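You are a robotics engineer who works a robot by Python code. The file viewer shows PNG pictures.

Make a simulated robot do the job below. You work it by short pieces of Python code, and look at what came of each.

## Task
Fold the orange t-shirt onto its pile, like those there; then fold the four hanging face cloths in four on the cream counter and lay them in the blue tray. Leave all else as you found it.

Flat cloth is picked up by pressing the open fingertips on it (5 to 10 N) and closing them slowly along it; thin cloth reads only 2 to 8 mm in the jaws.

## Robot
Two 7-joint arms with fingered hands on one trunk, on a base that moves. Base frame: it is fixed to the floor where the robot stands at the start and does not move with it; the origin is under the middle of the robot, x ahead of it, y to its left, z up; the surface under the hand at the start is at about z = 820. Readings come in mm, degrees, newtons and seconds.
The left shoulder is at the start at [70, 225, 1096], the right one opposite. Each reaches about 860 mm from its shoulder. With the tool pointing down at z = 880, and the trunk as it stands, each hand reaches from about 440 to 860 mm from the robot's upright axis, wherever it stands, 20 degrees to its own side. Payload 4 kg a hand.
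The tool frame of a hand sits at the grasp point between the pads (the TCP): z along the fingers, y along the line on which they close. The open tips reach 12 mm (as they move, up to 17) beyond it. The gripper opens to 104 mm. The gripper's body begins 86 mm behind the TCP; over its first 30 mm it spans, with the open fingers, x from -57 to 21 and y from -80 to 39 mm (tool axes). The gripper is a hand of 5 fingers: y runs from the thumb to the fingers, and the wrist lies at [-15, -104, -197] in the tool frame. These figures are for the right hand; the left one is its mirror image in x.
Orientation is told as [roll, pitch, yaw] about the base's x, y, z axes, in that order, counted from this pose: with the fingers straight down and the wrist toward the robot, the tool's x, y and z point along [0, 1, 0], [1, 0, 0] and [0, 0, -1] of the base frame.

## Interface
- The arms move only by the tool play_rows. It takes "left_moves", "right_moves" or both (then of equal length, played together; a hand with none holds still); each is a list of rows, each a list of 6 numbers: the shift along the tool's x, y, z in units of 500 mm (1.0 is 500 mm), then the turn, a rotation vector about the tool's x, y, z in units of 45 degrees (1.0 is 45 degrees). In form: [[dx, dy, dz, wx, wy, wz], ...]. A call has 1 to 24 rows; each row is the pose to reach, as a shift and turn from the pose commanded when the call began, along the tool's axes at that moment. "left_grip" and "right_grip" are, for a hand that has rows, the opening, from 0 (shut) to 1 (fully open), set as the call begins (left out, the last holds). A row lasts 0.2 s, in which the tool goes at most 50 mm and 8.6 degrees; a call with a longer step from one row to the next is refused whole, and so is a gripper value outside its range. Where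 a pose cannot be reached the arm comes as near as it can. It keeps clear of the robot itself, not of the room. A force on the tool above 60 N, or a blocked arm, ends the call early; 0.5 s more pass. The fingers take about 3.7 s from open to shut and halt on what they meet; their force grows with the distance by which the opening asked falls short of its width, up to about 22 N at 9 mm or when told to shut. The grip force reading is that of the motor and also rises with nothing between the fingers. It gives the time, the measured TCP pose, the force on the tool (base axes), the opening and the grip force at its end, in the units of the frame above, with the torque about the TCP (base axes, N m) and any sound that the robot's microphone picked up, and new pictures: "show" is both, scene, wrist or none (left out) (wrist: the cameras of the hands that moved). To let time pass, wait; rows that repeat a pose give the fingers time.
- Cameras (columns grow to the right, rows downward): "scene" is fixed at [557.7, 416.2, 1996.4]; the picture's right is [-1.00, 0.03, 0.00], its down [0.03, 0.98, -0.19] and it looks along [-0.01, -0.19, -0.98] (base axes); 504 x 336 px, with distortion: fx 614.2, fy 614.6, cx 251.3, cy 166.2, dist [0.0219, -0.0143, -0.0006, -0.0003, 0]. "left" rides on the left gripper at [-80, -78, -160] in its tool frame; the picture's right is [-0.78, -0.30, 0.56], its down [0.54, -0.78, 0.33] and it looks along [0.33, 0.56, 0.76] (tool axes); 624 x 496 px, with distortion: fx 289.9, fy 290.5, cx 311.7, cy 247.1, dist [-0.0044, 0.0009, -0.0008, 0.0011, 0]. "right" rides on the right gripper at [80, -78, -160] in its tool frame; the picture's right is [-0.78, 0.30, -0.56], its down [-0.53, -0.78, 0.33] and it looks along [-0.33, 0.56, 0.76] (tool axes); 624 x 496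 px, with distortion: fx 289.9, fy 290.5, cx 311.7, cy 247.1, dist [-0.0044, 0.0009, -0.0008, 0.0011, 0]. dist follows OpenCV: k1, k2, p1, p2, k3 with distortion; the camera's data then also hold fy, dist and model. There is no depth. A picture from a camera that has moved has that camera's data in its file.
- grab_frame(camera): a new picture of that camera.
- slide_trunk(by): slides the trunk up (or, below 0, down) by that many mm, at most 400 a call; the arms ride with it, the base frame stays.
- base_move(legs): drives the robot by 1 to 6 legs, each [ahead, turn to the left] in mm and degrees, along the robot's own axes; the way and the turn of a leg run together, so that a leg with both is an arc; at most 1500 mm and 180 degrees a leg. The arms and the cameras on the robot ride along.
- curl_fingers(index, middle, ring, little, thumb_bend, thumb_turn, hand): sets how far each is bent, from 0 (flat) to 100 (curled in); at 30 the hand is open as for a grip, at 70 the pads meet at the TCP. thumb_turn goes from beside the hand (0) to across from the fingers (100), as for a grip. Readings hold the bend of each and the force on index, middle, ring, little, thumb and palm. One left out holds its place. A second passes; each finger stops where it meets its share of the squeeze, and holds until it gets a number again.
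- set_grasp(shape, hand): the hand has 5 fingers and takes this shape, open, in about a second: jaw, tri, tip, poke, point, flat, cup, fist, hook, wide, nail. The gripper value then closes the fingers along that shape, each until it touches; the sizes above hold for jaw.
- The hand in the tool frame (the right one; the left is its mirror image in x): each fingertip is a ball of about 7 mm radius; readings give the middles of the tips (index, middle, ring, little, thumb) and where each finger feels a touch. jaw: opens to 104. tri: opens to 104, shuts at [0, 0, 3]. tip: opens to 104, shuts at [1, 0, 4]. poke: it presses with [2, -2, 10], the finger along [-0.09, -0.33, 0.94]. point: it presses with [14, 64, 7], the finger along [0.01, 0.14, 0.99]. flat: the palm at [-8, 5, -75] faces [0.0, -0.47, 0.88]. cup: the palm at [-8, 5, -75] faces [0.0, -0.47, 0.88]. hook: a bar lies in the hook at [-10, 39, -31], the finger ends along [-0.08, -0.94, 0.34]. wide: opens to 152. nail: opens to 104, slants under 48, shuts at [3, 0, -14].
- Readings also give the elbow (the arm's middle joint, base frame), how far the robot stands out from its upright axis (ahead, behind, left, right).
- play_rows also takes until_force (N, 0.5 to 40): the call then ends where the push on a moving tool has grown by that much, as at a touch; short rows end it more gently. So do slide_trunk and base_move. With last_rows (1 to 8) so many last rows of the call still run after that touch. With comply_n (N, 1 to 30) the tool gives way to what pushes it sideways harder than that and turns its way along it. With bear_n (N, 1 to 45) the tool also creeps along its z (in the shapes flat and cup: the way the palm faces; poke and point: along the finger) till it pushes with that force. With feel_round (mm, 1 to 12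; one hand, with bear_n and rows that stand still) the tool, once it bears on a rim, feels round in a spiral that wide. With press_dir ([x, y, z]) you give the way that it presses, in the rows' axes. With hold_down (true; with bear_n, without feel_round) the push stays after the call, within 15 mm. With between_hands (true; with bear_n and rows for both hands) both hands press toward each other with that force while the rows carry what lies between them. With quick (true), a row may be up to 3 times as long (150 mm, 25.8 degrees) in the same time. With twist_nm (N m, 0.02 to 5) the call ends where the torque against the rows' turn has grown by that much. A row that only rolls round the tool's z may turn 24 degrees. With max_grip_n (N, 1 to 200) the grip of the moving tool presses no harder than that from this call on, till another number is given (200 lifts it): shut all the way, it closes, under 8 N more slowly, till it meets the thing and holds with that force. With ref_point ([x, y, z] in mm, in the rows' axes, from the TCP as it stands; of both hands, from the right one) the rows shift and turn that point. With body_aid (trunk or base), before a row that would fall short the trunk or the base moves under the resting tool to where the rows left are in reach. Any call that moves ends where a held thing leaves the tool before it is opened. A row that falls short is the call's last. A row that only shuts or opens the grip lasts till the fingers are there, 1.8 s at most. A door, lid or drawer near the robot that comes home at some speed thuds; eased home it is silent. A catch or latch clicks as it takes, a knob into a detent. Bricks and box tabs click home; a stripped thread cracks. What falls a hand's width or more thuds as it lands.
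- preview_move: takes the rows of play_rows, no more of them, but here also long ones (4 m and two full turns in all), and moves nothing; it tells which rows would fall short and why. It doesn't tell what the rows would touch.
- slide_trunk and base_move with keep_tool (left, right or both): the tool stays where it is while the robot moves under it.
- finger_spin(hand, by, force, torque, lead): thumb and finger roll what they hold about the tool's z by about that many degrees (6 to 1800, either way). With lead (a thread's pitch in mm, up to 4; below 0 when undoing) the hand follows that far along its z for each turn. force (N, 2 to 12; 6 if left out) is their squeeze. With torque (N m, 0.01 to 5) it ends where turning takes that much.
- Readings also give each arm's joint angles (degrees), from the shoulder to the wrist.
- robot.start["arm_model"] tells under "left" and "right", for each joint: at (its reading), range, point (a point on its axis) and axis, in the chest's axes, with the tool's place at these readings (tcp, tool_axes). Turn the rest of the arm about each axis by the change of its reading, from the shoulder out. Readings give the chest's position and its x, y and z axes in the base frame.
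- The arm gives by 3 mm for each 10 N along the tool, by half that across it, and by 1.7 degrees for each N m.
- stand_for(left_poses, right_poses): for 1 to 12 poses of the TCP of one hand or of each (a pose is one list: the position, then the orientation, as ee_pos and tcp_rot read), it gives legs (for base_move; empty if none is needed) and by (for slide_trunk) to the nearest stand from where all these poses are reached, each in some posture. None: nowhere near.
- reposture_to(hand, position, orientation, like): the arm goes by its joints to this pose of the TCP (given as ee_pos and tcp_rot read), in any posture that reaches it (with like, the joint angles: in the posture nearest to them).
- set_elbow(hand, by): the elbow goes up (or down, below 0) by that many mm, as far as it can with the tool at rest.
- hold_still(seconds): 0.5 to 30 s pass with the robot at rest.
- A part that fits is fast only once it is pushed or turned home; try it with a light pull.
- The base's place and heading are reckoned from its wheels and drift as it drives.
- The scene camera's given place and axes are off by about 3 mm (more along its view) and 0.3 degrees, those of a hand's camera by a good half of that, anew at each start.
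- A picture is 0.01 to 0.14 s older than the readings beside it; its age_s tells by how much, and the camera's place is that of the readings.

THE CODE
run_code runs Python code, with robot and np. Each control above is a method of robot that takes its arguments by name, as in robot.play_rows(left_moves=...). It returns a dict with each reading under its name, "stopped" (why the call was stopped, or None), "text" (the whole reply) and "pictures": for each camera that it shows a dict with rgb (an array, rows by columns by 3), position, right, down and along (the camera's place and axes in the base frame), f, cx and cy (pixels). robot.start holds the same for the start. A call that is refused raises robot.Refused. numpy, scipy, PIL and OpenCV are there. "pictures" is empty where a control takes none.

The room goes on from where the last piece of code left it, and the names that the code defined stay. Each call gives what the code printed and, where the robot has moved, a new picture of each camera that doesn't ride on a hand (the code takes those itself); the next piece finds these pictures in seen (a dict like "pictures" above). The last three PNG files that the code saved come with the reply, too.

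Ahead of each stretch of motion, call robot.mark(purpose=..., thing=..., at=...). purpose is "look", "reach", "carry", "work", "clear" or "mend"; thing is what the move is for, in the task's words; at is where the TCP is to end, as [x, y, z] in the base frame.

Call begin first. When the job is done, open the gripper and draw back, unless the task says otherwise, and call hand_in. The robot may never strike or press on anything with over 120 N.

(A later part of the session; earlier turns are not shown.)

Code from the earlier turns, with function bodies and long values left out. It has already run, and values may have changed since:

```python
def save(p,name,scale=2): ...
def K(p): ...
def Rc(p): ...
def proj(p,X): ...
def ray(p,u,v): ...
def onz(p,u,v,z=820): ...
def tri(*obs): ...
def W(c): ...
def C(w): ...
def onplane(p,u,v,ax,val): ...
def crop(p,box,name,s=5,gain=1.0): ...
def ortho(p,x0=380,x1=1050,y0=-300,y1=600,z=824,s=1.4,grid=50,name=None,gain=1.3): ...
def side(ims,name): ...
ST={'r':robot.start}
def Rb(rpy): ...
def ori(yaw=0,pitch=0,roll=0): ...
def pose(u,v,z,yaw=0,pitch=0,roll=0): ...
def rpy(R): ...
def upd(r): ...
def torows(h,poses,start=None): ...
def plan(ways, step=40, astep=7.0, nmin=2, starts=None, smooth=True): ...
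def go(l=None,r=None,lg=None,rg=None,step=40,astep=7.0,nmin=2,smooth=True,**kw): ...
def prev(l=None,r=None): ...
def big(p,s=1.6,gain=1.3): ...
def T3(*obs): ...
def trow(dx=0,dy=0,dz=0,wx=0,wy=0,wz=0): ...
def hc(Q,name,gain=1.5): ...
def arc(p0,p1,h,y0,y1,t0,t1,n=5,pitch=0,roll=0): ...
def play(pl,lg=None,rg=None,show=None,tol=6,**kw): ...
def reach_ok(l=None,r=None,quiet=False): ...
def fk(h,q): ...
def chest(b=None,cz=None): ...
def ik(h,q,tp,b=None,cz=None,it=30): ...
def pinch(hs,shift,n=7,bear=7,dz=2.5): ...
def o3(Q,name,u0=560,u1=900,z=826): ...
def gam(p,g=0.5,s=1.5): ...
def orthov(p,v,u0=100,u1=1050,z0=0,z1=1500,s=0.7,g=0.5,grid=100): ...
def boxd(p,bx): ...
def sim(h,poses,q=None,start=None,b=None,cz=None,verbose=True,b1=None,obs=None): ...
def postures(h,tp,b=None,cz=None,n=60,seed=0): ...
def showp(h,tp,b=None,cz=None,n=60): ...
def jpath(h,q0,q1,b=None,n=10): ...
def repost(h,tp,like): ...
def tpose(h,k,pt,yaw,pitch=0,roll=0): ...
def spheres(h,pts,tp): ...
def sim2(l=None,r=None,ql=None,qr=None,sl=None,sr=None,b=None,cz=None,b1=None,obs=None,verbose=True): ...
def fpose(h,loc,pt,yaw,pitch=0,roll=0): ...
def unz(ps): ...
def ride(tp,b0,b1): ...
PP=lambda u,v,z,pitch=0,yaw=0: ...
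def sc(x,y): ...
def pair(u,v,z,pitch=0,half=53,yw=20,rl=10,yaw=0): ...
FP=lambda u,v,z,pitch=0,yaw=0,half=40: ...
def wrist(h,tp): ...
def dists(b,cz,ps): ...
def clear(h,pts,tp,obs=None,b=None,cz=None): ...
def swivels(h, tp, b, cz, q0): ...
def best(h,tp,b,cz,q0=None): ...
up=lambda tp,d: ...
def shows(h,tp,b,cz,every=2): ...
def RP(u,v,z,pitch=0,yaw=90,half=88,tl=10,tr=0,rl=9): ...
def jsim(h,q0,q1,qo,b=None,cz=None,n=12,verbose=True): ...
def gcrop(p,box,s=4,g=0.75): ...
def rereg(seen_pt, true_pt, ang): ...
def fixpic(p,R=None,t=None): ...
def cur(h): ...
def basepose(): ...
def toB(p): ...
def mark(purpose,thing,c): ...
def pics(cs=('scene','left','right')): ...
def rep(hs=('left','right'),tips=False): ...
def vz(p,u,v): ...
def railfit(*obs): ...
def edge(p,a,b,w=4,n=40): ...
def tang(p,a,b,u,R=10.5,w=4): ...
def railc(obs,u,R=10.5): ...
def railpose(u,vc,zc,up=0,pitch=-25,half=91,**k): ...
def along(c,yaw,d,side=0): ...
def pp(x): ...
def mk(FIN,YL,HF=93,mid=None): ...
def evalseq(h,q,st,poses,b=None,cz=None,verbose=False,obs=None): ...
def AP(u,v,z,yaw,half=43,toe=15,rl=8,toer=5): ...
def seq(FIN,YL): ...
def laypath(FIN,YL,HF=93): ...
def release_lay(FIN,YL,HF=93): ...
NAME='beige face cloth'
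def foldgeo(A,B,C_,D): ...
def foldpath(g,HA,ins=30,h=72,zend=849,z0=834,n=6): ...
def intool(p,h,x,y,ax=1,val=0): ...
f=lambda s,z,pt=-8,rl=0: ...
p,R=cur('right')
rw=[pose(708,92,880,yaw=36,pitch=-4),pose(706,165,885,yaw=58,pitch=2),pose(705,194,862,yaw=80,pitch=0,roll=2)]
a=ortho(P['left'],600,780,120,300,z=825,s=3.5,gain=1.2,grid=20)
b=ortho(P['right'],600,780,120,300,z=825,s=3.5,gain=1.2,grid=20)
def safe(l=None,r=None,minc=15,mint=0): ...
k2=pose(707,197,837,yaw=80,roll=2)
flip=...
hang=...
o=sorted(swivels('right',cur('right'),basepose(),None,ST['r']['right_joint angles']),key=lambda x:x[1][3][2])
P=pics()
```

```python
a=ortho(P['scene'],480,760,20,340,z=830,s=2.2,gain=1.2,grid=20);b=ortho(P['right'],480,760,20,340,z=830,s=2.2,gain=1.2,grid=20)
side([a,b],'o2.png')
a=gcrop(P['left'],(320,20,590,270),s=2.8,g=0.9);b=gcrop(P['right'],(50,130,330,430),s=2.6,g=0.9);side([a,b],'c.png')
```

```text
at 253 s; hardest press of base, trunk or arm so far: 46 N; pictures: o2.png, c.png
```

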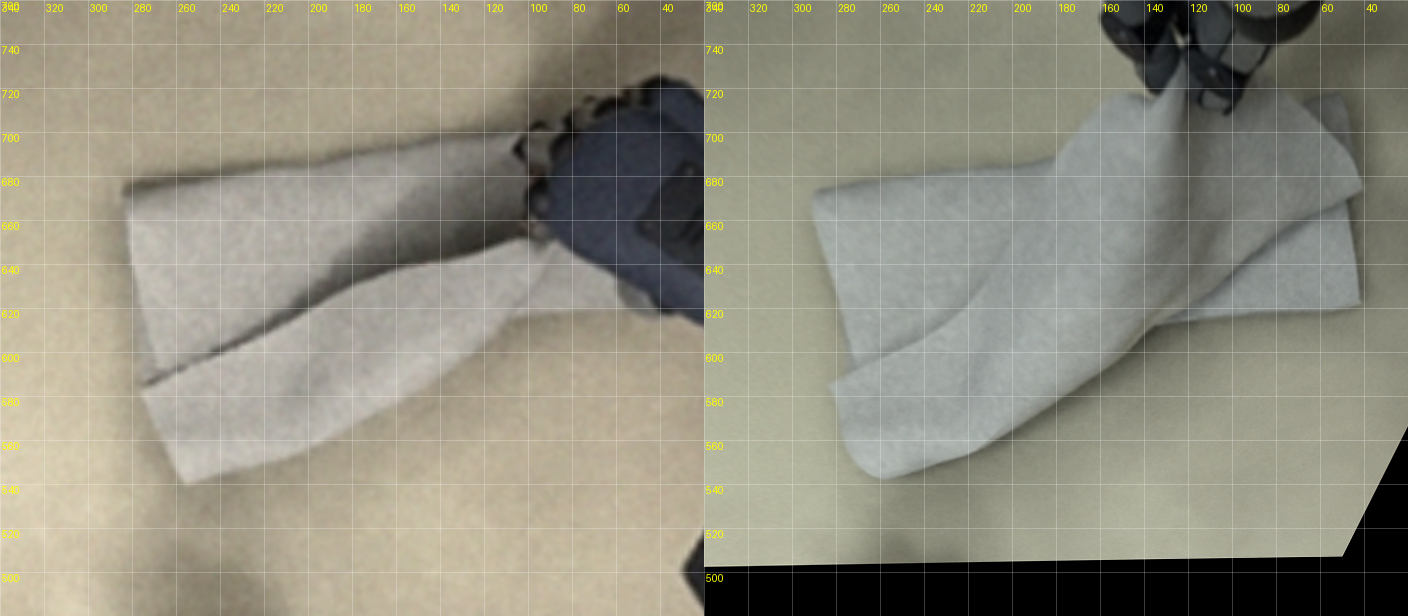

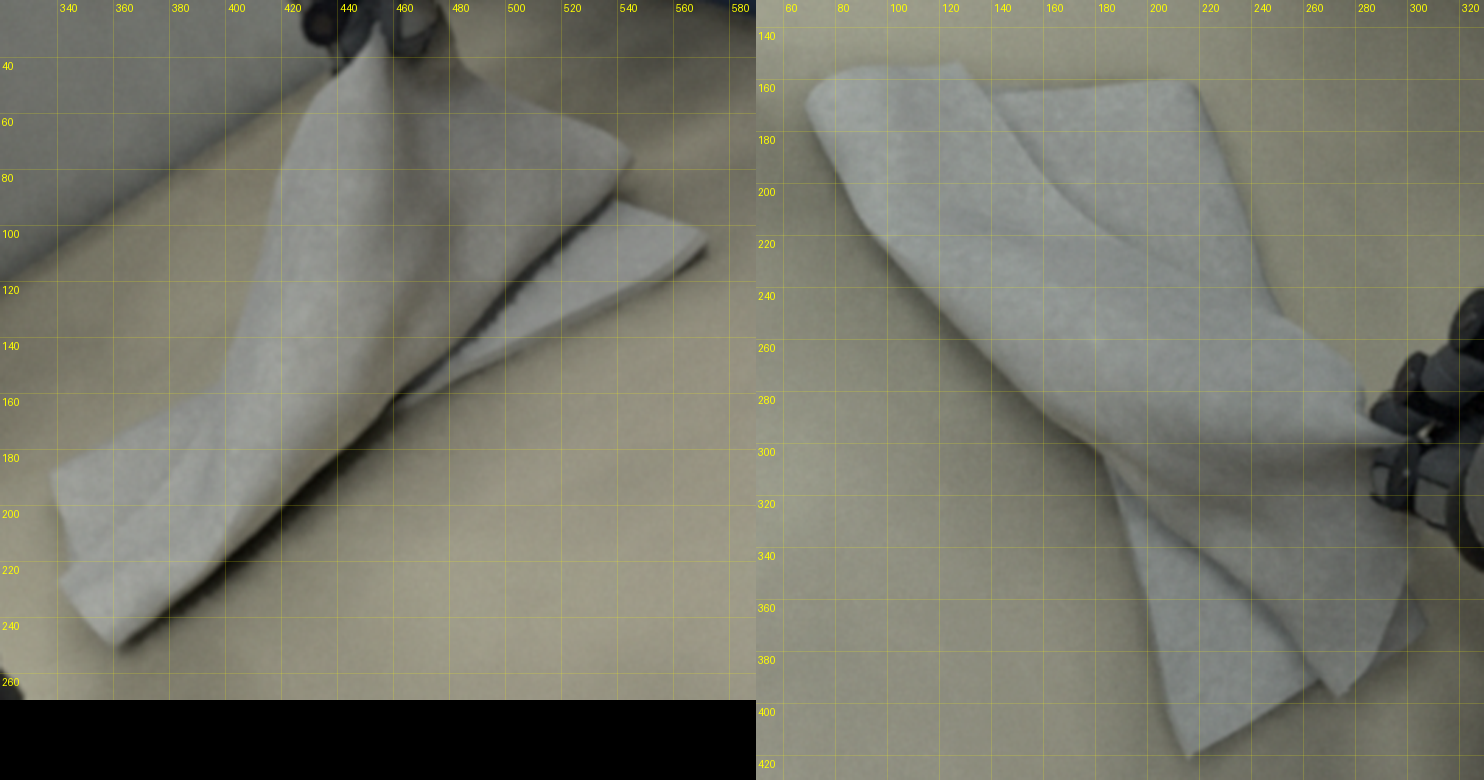

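```python
lw=[pose(520,255,905,yaw=20,pitch=0,roll=-4),pose(585,256,880,yaw=22,pitch=14,roll=-4)]
rw=[pose(662,98,938,yaw=46,pitch=-8,roll=6),pose(664,92,944,yaw=40,pitch=-12,roll=12)]
sim2(lw,rw)
if safe(lw,rw):
    mark('mend',NAME,lw[-1])
    go(lw,rw,lg=0.26,step=36)
rep(tips=True)
P=pics()
side([gam(P['left'],0.75,1.3),gam(P['right'],0.75,1.3)],'h.png')
a=ortho(P['left'],520,700,160,340,z=838,s=3.4,gain=1.2,grid=20);b=ortho(P['right'],520,700,160,340,z=838,s=3.4,gain=1.2,grid=20)
side([a,b],'o2.png')
```

```text
gap 76
    l [520. 255. 905.] err 0 q [88, 19, -121, 103, 35, -49, 94] elb [ 212.  423. 1260.] {}
    r [662.  98. 938.] err 0 q [9, 41, -21, 120, 24, -66, 35] elb [ 522. -311. 1036.] {}
gap 68
    l [585. 256. 880.] err 0 q [87, 4, -122, 74, 74, -43, 66] elb [ 280.  367. 1256.] {}
    r [664.  92. 944.] err 0 q [3, 40, -16, 123, 22, -61, 40] elb [ 501. -329. 1030.] {}
left end q [87, 4, -122, 74, 74, -42, 66] elb [ 280.  366. 1257.] err 0 {}
right end q [3, 41, -16, 123, 22, -61, 40] elb [ 501. -329. 1031.] err 0 {}
t 254.9 stopped: None base [135.7 -71.   41.8] chest z 1284.1 []
  left [584.9 255.7 879.3] rpy [-4.2 14.  21.9] F [ 0.8  1.9 -2.1] w 28.2 ff [0.1, 0.1, 0.0, 0.0, 0.0, 0.0] elb [ 268.3  372.1 1232. ] q [82, 6, -114, 74, 69, -48, 63]
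    tips [[604.7, 256.7, 871.2], [597.6, 272.4, 870.2], [593.1, 288.9, 872.4], [591.8, 305.2, 882.4], [565.5, 248.7, 881.9]]
  right [663.6  92.3 943.3] rpy [ 12.2 -11.6  39.7] F [ 0.3  2.2 -1.2] w 0.0 ff [0.0, 0.1, 0.0, 0.1, 0.1, 0.1] elb [ 500.2 -326.7 1030. ] q [3, 40, -16, 122, 22, -61, 40]
    tips [[663.6, 101.4, 940.2], [674.9, 89.2, 937.7], [681.7, 73.0, 935.8], [692.5, 58.4, 946.3], [658.0, 88.7, 937.9]]
at 255 s; hardest press of base, trunk or arm so far: 46 N; pictures: scene, h.png, o2.png
```

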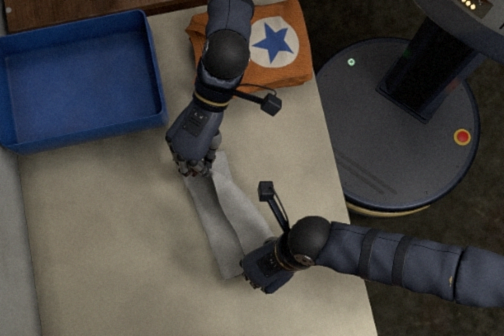

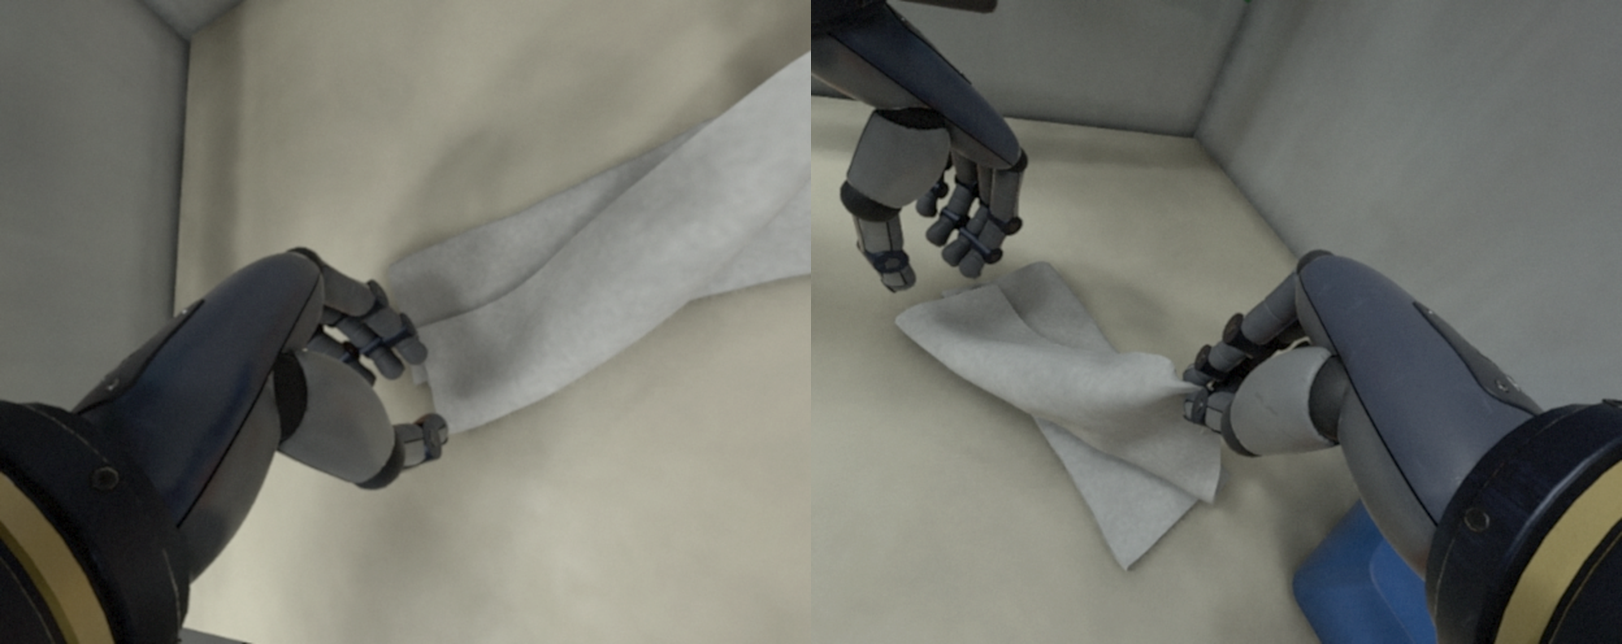

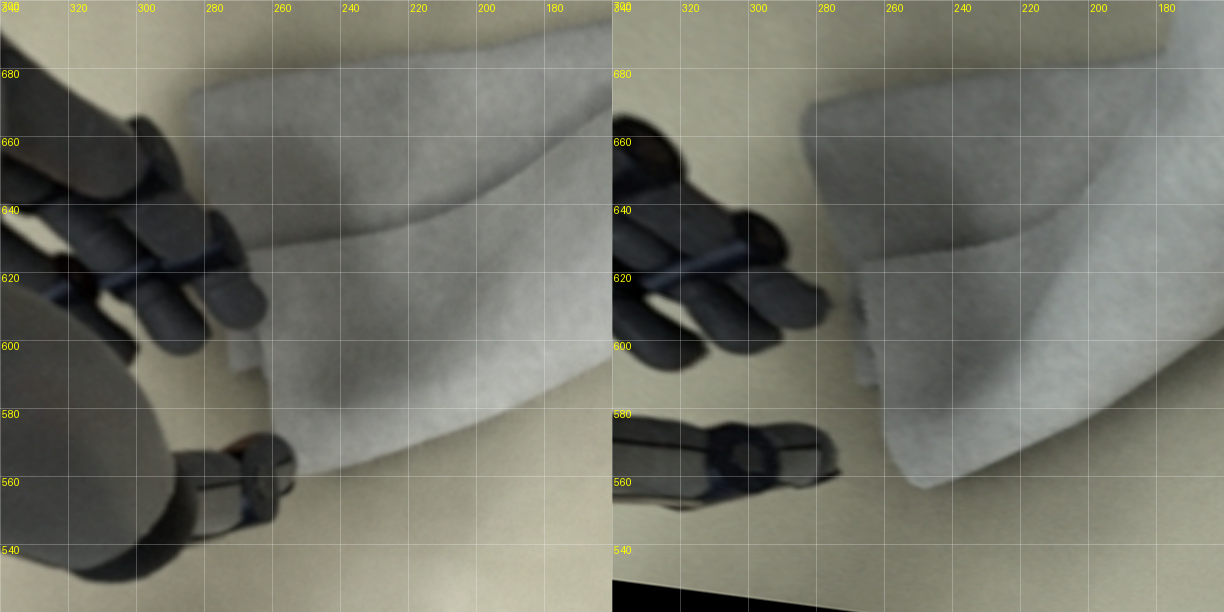

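```python
a=gcrop(P['left'],(280,160,480,350),s=3.6,g=0.8);b=gcrop(P['right'],(50,180,300,330),s=3.4,g=0.8);side([a,b],'c.png')
print(T3((P['left'],321,252),(P['right'],142,219)))
print(T3((P['left'],299,206),(P['right'],180,202)))
```

```text
(array([624.9, 267.4, 836.8]), [2.0, 2.0])
(array([670.2, 285.1, 835.4]), [2.0, 2.0])
at 255 s; hardest press of base, trunk or arm so far: 46 N; pictures: c.png
```

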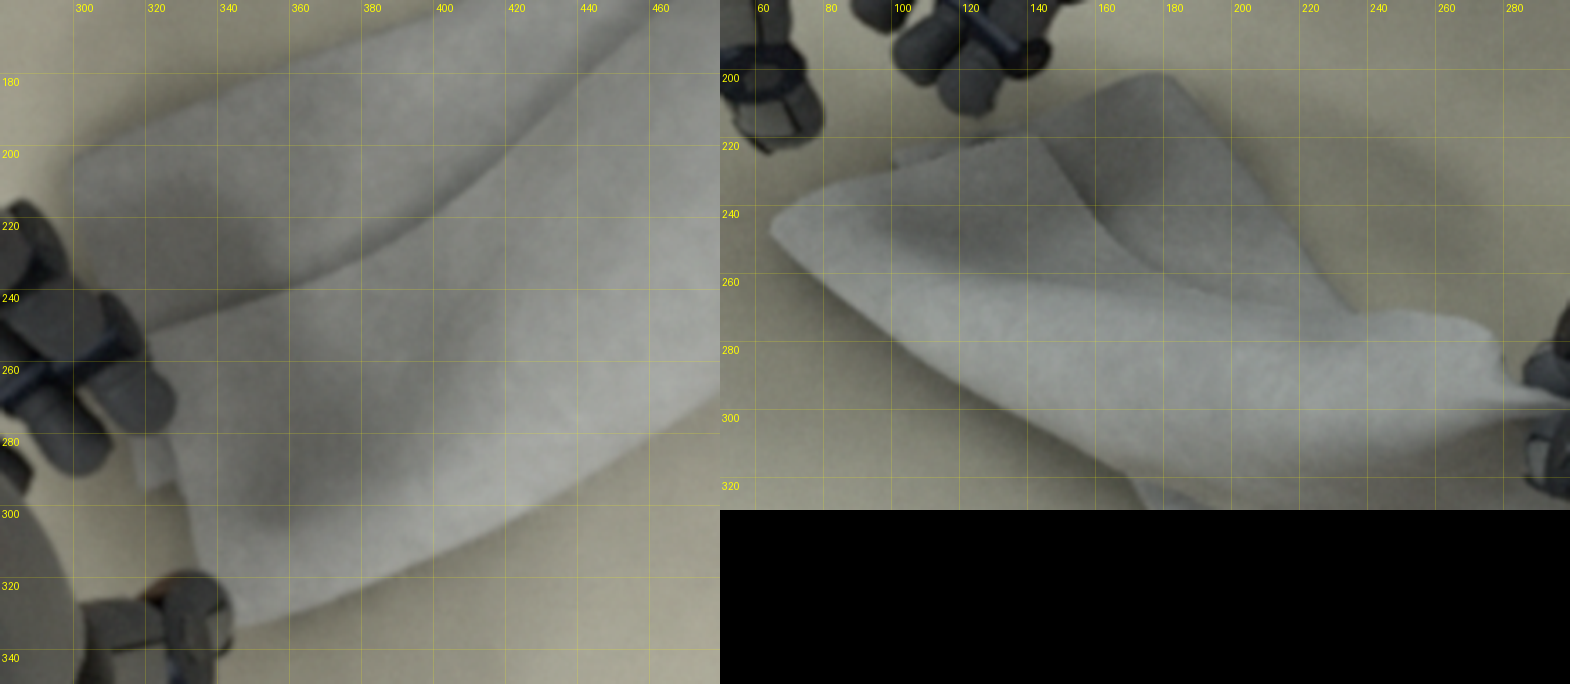

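```python
lw=[pose(595,262,905,yaw=15,pitch=10,roll=-4)]
rw=[pose(572,82,968,yaw=52,pitch=0,roll=15)]
sim2(lw,rw)
if safe(lw,rw):
    mark('mend',NAME,rw[-1])
    go(lw,rw,step=24)
rep()
P=pics()
side([gam(P['left'],0.75,1.3),gam(P['right'],0.75,1.3)],'h.png')
```

```text
gap 67
    l [595. 262. 905.] err 0 q [85, 8, -114, 76, 68, -44, 57] elb [ 262.  383. 1246.] {}
    r [572.  82. 968.] err 0 q [7, 44, -19, 132, 39, -74, 38] elb [ 523. -330. 1047.] {}
left end q [85, 8, -114, 76, 68, -44, 57] elb [ 262.  383. 1246.] err 0 {}
right end q [7, 44, -19, 132, 39, -74, 38] elb [ 523. -330. 1047.] err 0 {}
t 256.4 stopped: None base [135.7 -71.   41.8] chest z 1284.0 []
  left [595.4 263.  906. ] rpy [-3.7 10.2 15.1] F [ 0.3  0.7 -0.9] w 28.2 ff [0.0, 0.0, 0.1, 0.0, 0.0, 0.0] elb [ 261.3  381.9 1245. ] q [85, 8, -113, 76, 69, -45, 56]
  right [573.1  81.4 967.1] rpy [14.7  0.  52.4] F [-0.2  2.2 -1.5] w 0.0 ff [0.1, 0.0, 0.0, 0.0, 0.0, 0.0] elb [ 521.9 -330.6 1048. ] q [7, 44, -19, 132, 39, -74, 38]
at 257 s; hardest press of base, trunk or arm so far: 46 N; pictures: scene, h.png
```

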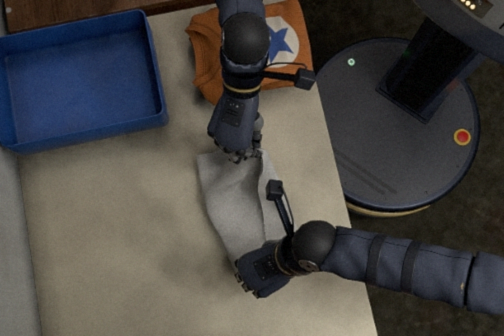

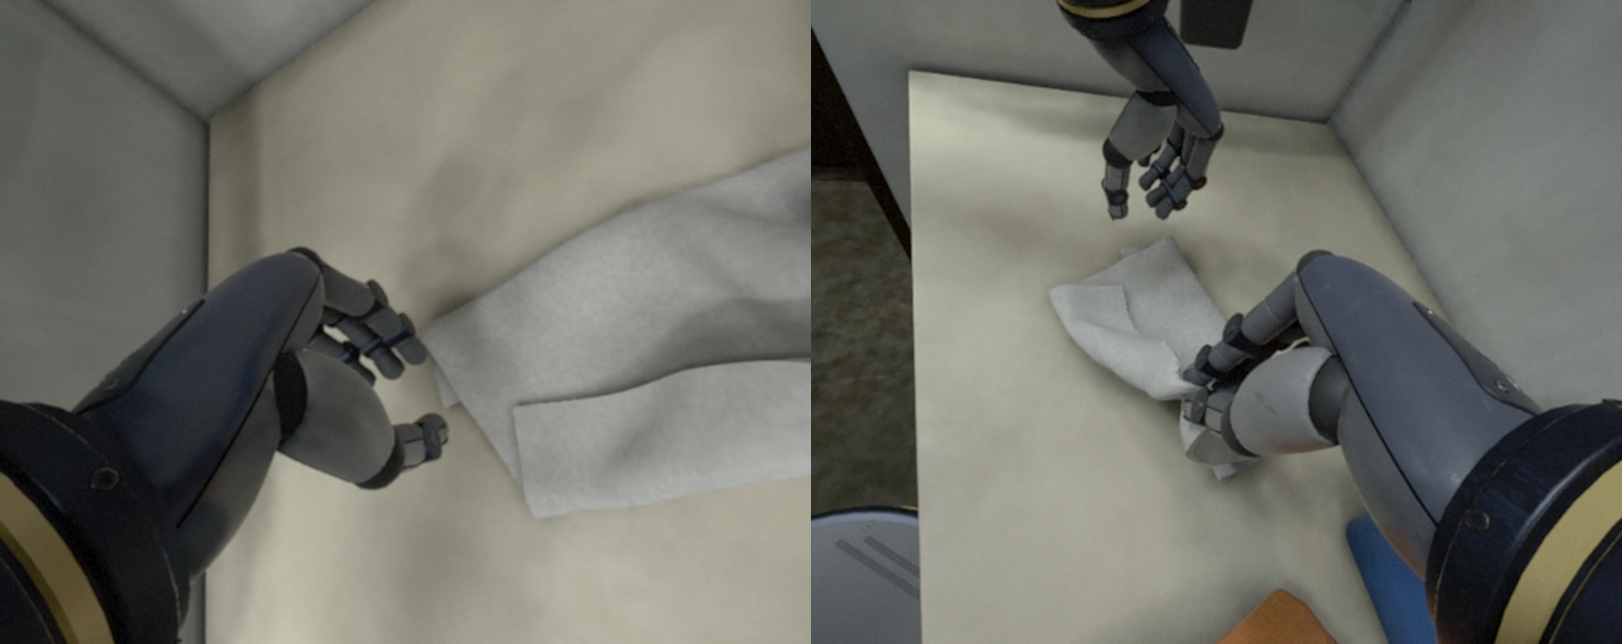

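```python
print('K3',T3((P['left'],395,313),(P['right'],240,220)))
print('fold end',T3((P['left'],412,398),(P['right'],183,224)))
print('far fold end',T3((P['left'],322,254),(P['right'],277,183)))
print('K4',T3((P['left'],341,313),(P['right'],238,193)))
a=ortho(P['left'],460,700,60,320,z=832,s=2.6,gain=1.2,grid=20);b=ortho(P['right'],460,700,60,320,z=832,s=2.6,gain=1.2,grid=20)
side([a,b],'o2.png')
```

```text
K3 (array([581.7, 229.3, 832.7]), [1.2, 1.2])
fold end (array([516.9, 233.7, 827.3]), [1.7, 1.7])
far fold end (array([647.4, 283.7, 833. ]), [2.3, 2.3])
K4 (array([592.2, 281. , 818.2]), [1.0, 1.0])
at 257 s; hardest press of base, trunk or arm so far: 46 N; pictures: o2.png
```

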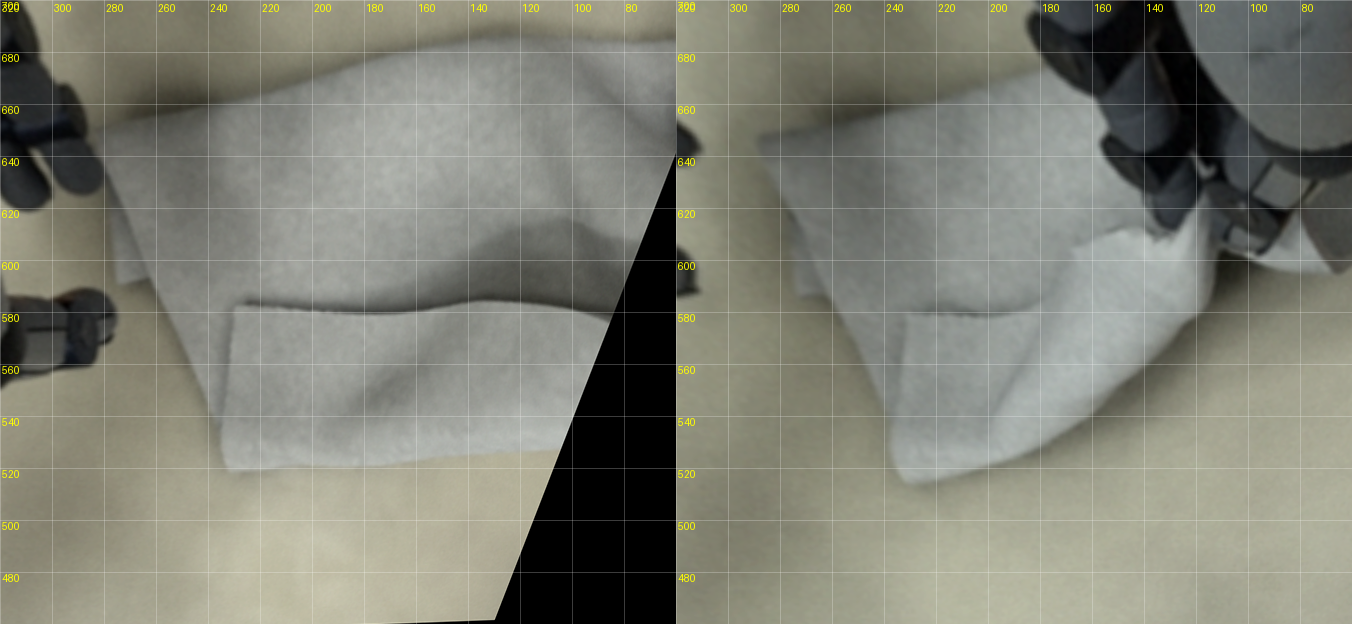

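```python
k3=lambda d,z:pose(*along((568,211),4,d),z,yaw=6,pitch=3,roll=-3)
lw=[k3(0,868),k3(0,839)]
sim2(lw,None)
if safe(lw,None):
    mark('mend',NAME,lw[-1])
    go(lw,lg=0.22,step=22)
rep(('left',),tips=True)
P=pics()
a=gcrop(P['left'],(240,200,480,400),s=3.2,g=0.8);b=gcrop(P['right'],(150,150,330,300),s=4.2,g=0.8);side([a,b],'c.png')
```

```text
gap 53
    l [568. 211. 868.] err 0 q [80, 10, -117, 87, 45, -41, 70] elb [ 252.  387. 1219.] {}
    r [573.  81. 967.] err 0 q [7, 44, -19, 132, 39, -74, 38] elb [ 523. -330. 1047.] {}
gap 55
    l [568. 211. 839.] err 0 q [77, 9, -117, 83, 42, -39, 71] elb [ 253.  379. 1199.] {}
    r [573.  81. 967.] err 0 q [7, 44, -19, 132, 39, -74, 38] elb [ 523. -330. 1047.] {}
left end q [77, 9, -118, 83, 42, -38, 71] elb [ 254.  379. 1201.] err 1 {}
t 258.4 stopped: None base [135.7 -71.   41.8] chest z 1284.1 []
  left [568.4 210.2 838.8] rpy [-3.1  3.   6.1] F [ 1.4  2.7 -0.7] w 23.5 ff [0.1, 0.1, 0.0, 0.0, 0.0, 0.0] elb [ 251.2  378.  1197. ] q [76, 9, -117, 83, 43, -39, 70]
    tips [[586.3, 206.0, 834.7], [586.5, 223.2, 833.2], [584.0, 239.7, 835.8], [585.9, 254.5, 848.2], [549.6, 208.3, 837.4]]
at 259 s; hardest press of base, trunk or arm so far: 46 N; pictures: scene, c.png
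```

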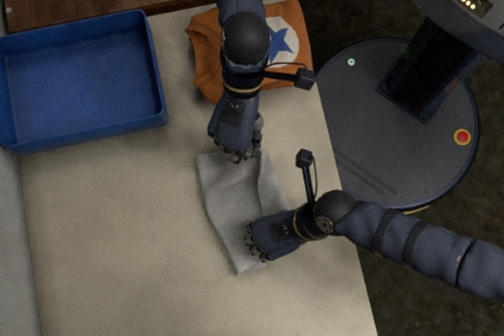

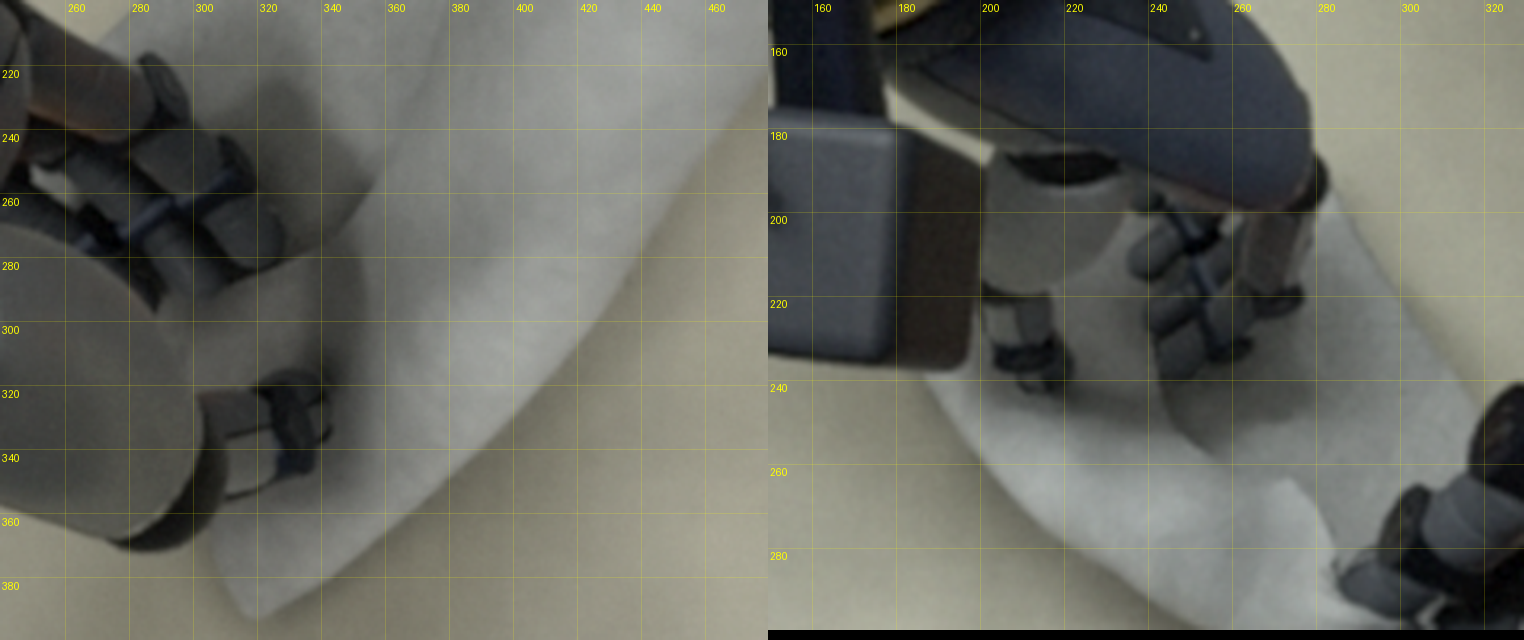

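```python
pl=[k3(-10*min(1,(i+1)/7),839-0.8*min(1,(i+1)/7)) for i in range(10)]
play({'left':pl},lg=0.0)
rep(('left',),tips=True)
lw=[pose(550,222,880,yaw=10,pitch=0,roll=-5),pose(535,250,935,yaw=15,pitch=-5,roll=-9)]
if safe(lw,None): go(lw,step=22)
rep()
P=pics()
side([gam(P['left'],0.75,1.3),gam(P['right'],0.75,1.3)],'h.png')
```

```text
t 260.8 stopped: None base [135.7 -71.   41.8] chest z 1284.8 []
  left [558.1 210.1 839.1] rpy [-3.1  2.9  6.1] F [2.6 2.6 0.8] w 0.0 ff [0.0, 0.0, 0.1, 0.0, 0.0, 0.0] elb [ 246.2  383.3 1199. ] q [76, 10, -117, 85, 41, -39, 72]
    tips [[565.6, 206.1, 833.9], [562.1, 222.2, 832.5], [555.7, 237.9, 838.3], [555.3, 253.8, 848.6], [549.7, 210.3, 835.3]]
left end q [82, 26, -110, 105, 32, -45, 84] elb [ 177.  438. 1233.] err 0 {}
t 262.4 stopped: None base [135.7 -71.   41.8] chest z 1284.2 []
  left [534.7 250.8 934.2] rpy [-9.  -5.2 14.8] F [ 0.2  1.4 -1.7] w 0.0 ff [0.0, 0.0, 0.1, 0.1, 0.1, 0.0] elb [ 175.6  438.3 1233. ] q [82, 26, -110, 105, 32, -45, 84]
  right [573.1  81.6 967.3] rpy [14.8 -0.1 52.3] F [ 1.2  2.  -1.4] w 0.0 ff [0.1, 0.0, 0.0, 0.0, 0.0, 0.1] elb [ 521.9 -330.6 1048. ] q [7, 44, -19, 131, 39, -74, 38]
at 263 s; hardest press of base, trunk or arm so far: 46 N; pictures: scene, h.png
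```

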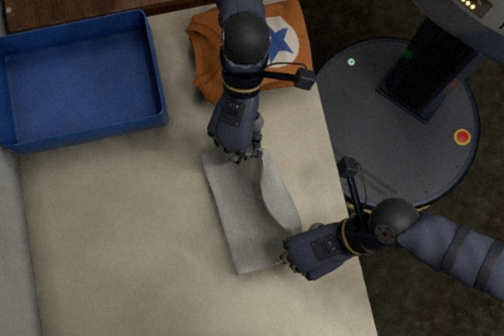

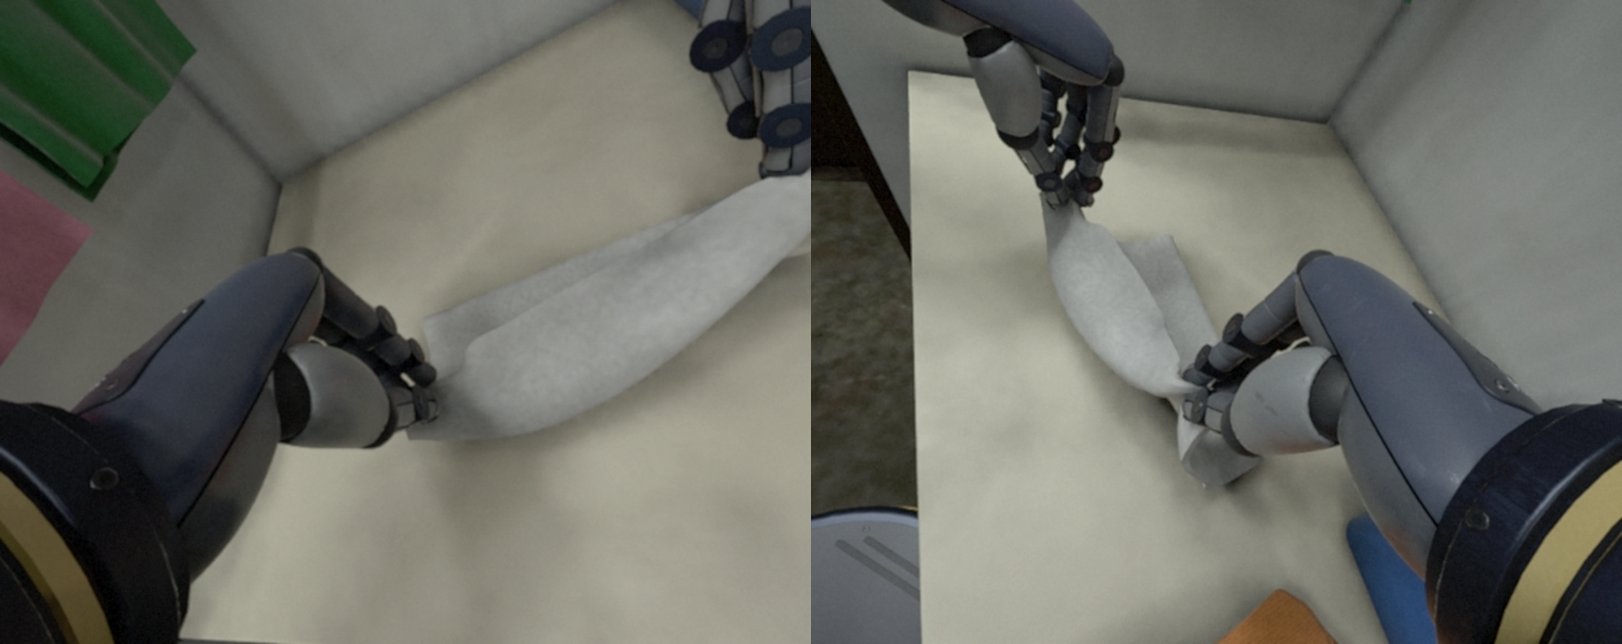

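```python
FIN=(580,200);YL=35
w=[RP(590,195,1020,-5,22,half=96),RP(*along(FIN,YL,130),1105,-8,YL,half=101)]
sim2(*unz(w))
if safe(*unz(w)):
    mark('mend',NAME,w[-1][1])
    go(*unz(w),step=32)
rep()
P=pics()
side([gam(P['left'],0.75,1.3),gam(P['right'],0.75,1.3)],'h.png')
```

```text
gap 51
    l [ 554.  284. 1020.] err 0 q [95, 27, -111, 104, 53, -40, 70] elb [ 172.  445. 1306.] {}
    r [ 626.  106. 1020.] err 0 q [21, 32, -27, 132, 11, -101, 59] elb [ 538. -236. 1025.] {}
gap 51
    l [ 629.  357. 1105.] err 0 q [102, 21, -108, 86, 66, -45, 66] elb [ 201.  424. 1344.] {}
    r [ 744.  192. 1105.] err 0 q [45, 29, -24, 104, 28, -90, 38] elb [ 603. -158. 1090.] {}
left end q [102, 21, -108, 86, 66, -45, 66] elb [ 201.  424. 1345.] err 0 {}
right end q [45, 29, -24, 104, 28, -90, 38] elb [ 603. -157. 1090.] err 0 {}
t 265.4 stopped: None base [135.6 -70.9  41.8] chest z 1283.5 []
  left [ 628.6  357.  1104.7] rpy [-7.2 -8.  25. ] F [-1.  -0.8  0.8] w 0.0 ff [0.0, 0.1, 0.0, 0.0, 0.0, 0.0] elb [ 201.   423.3 1342. ] q [102, 21, -107, 86, 65, -45, 66]
  right [ 744.9  192.3 1104.9] rpy [ 9.  -8.  34.8] F [-1.2  1.5 -0.7] w 0.0 ff [0.1, 0.0, 0.0, 0.1, 0.0, 0.0] elb [ 600.6 -155.7 1089. ] q [45, 28, -24, 104, 27, -90, 38]
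at 266 s; hardest press of base, trunk or arm so far: 46 N; pictures: scene, h.png
```

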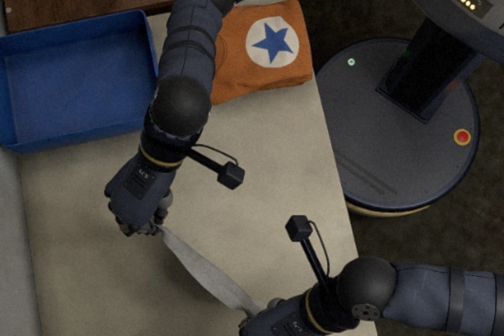

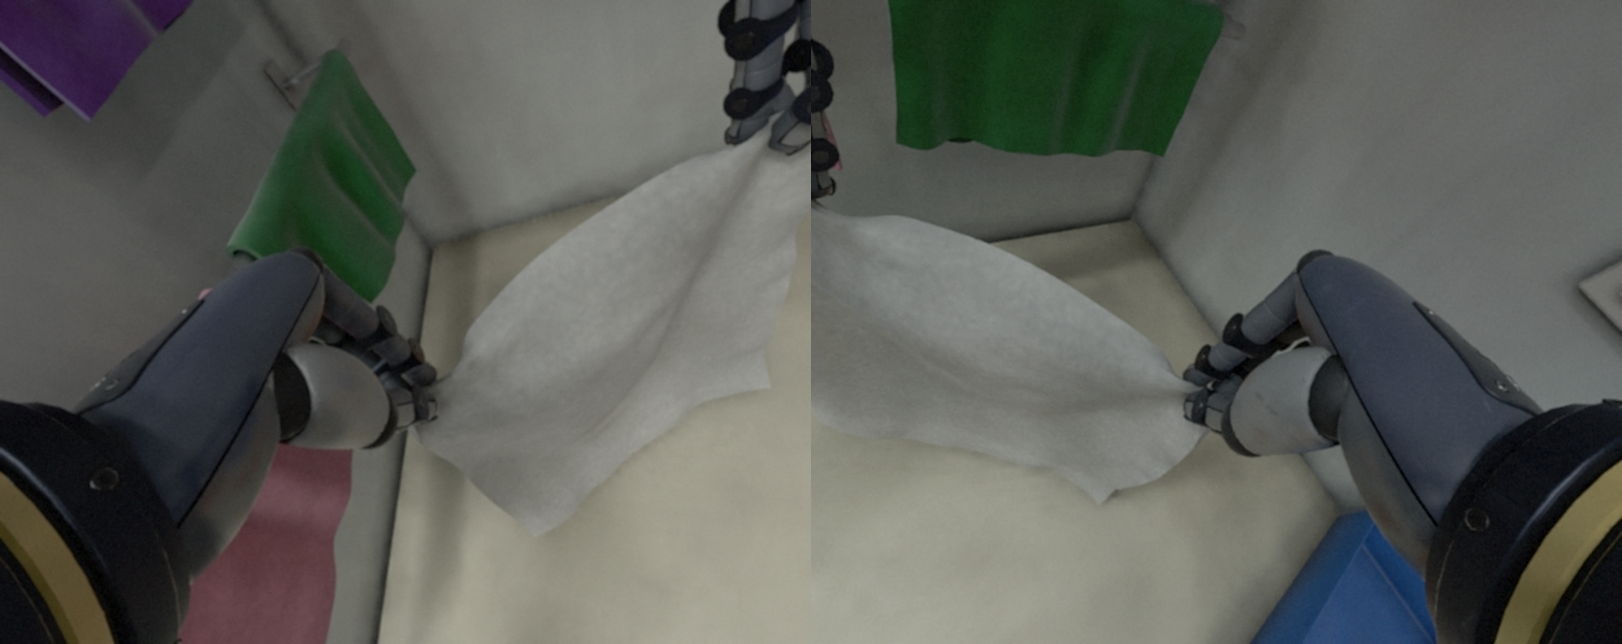

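```python
L,Rr,S_=P['left'],P['right'],P['scene']
br=T3((L,592,298),(Rr,224,387));print('BR',br)
n=np.array([np.cos(np.radians(YL)),np.sin(np.radians(YL)),0]);c0=(cur('left')[0]+cur('right')[0])/2
def onv(p,x,y,d=0):
    o,dd=ray(p,x,y);o=C(o);dd=C(dd);return o+dd*((c0+n*d-o)@n)/(dd@n)
def rel(X): 
    X=X-c0;return np.round([X@n,-X[0]*n[1]+X[1]*n[0],X[2]])
print('BR rel',rel(br[0]))
for d in (-10,0,10): print('BL',d,rel(onv(L,415,412,d)))
for d in (15,25,35): print('top mid',d,rel(onv(L,430,182,d)),rel(onv(Rr,165,205,d)),rel(onv(S_,212,262,d)))
a=gcrop(P['left'],(280,240,420,380),s=4.5,g=0.8);b=gcrop(P['right'],(200,240,340,380),s=4.5,g=0.8);side([a,b],'c.png')
gcrop(P['scene'],(130,200,290,336),s=6,g=0.9).save('d.png')
```

```text
BR (array([726.5, 170.4, 870.4]), [13.5, 13.5])
BR rel [ -27. -108. -234.]
BL -10 [ -10.  146. -400.]
BL 0 [  -0.  155. -456.]
BL 10 [  10.  163. -512.]
top mid 15 [15. -3.  9.] [15.  5.  1.] [   15.  -200. -2674.]
top mid 25 [25. -8. -3.] [ 25.   9. -13.] [   25.  -256. -3434.]
top mid 35 [ 35. -13. -14.] [ 35.  14. -26.] [   35.  -313. -4194.]
at 266 s; hardest press of base, trunk or arm so far: 46 N; pictures: c.png, d.png
```

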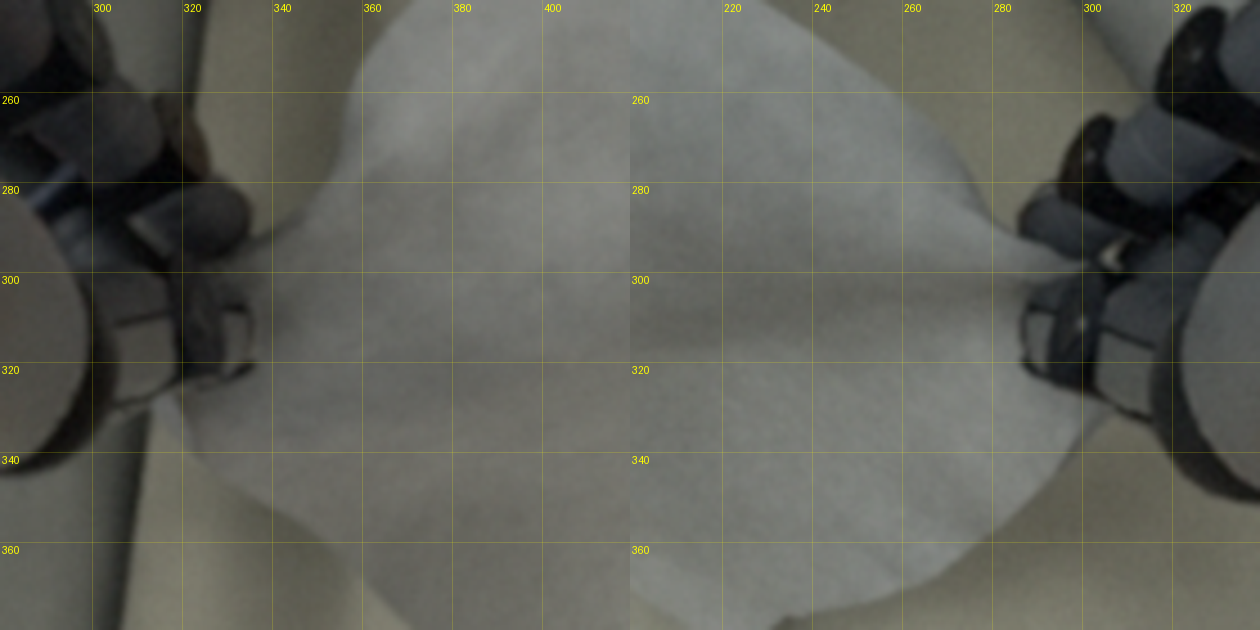

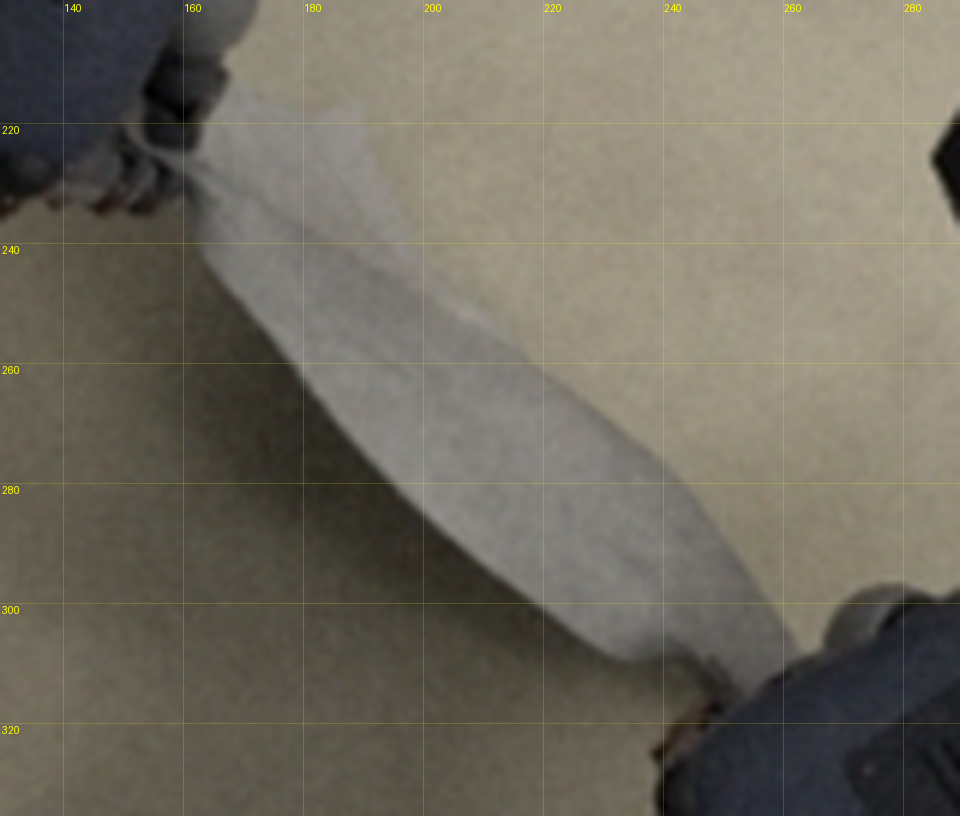

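```python
f=lambda d,z,pt:RP(*along(FIN,YL,d),z,pt,YL,half=105)
w=[f(135,1085,-8),f(92,1055,-10),f(42,1000,-12),f(-2,945,-12),f(15,915,-6),f(52,880,2),f(78,856,8)]
if safe(*unz(w)):
    mark('work',NAME,w[-1][1])
    go(*unz(w),step=26)
rep()
P=pics()
side([gam(P['left'],0.75,1.3),gam(P['right'],0.75,1.3)],'h.png')
ortho(P['scene'],460,820,40,420,z=828,s=2.4,name='o.png',grid=20)
```

```text
left end q [83, 12, -123, 71, 69, -30, 66] elb [ 241.  399. 1235.] err 0 {'lowc': 32}
right end q [26, 28, -29, 90, 26, -71, 37] elb [ 542. -204. 1023.] err 0 {}
t 272.8 stopped: None base [135.6 -70.9  41.8] chest z 1284.1 []
  left [584.1 329.1 856.1] rpy [-10.8   8.2  24.7] F [ 0.7 -0.4 -1.5] w 0.0 ff [0.1, 0.0, 0.0, 0.0, 0.1, 0.1] elb [ 236.6  399.8 1226. ] q [81, 13, -120, 70, 69, -31, 63]
  right [703.5 158.1 855.6] rpy [ 9.   8.1 35. ] F [-2.9  3.1 -0.5] w 0.0 ff [0.0, 0.0, 0.0, 0.0, 0.0, 0.0] elb [ 538.6 -203.1 1023. ] q [26, 27, -29, 90, 26, -72, 37]
at 273 s; hardest press of base, trunk or arm so far: 46 N; pictures: scene, h.png, o.png
```

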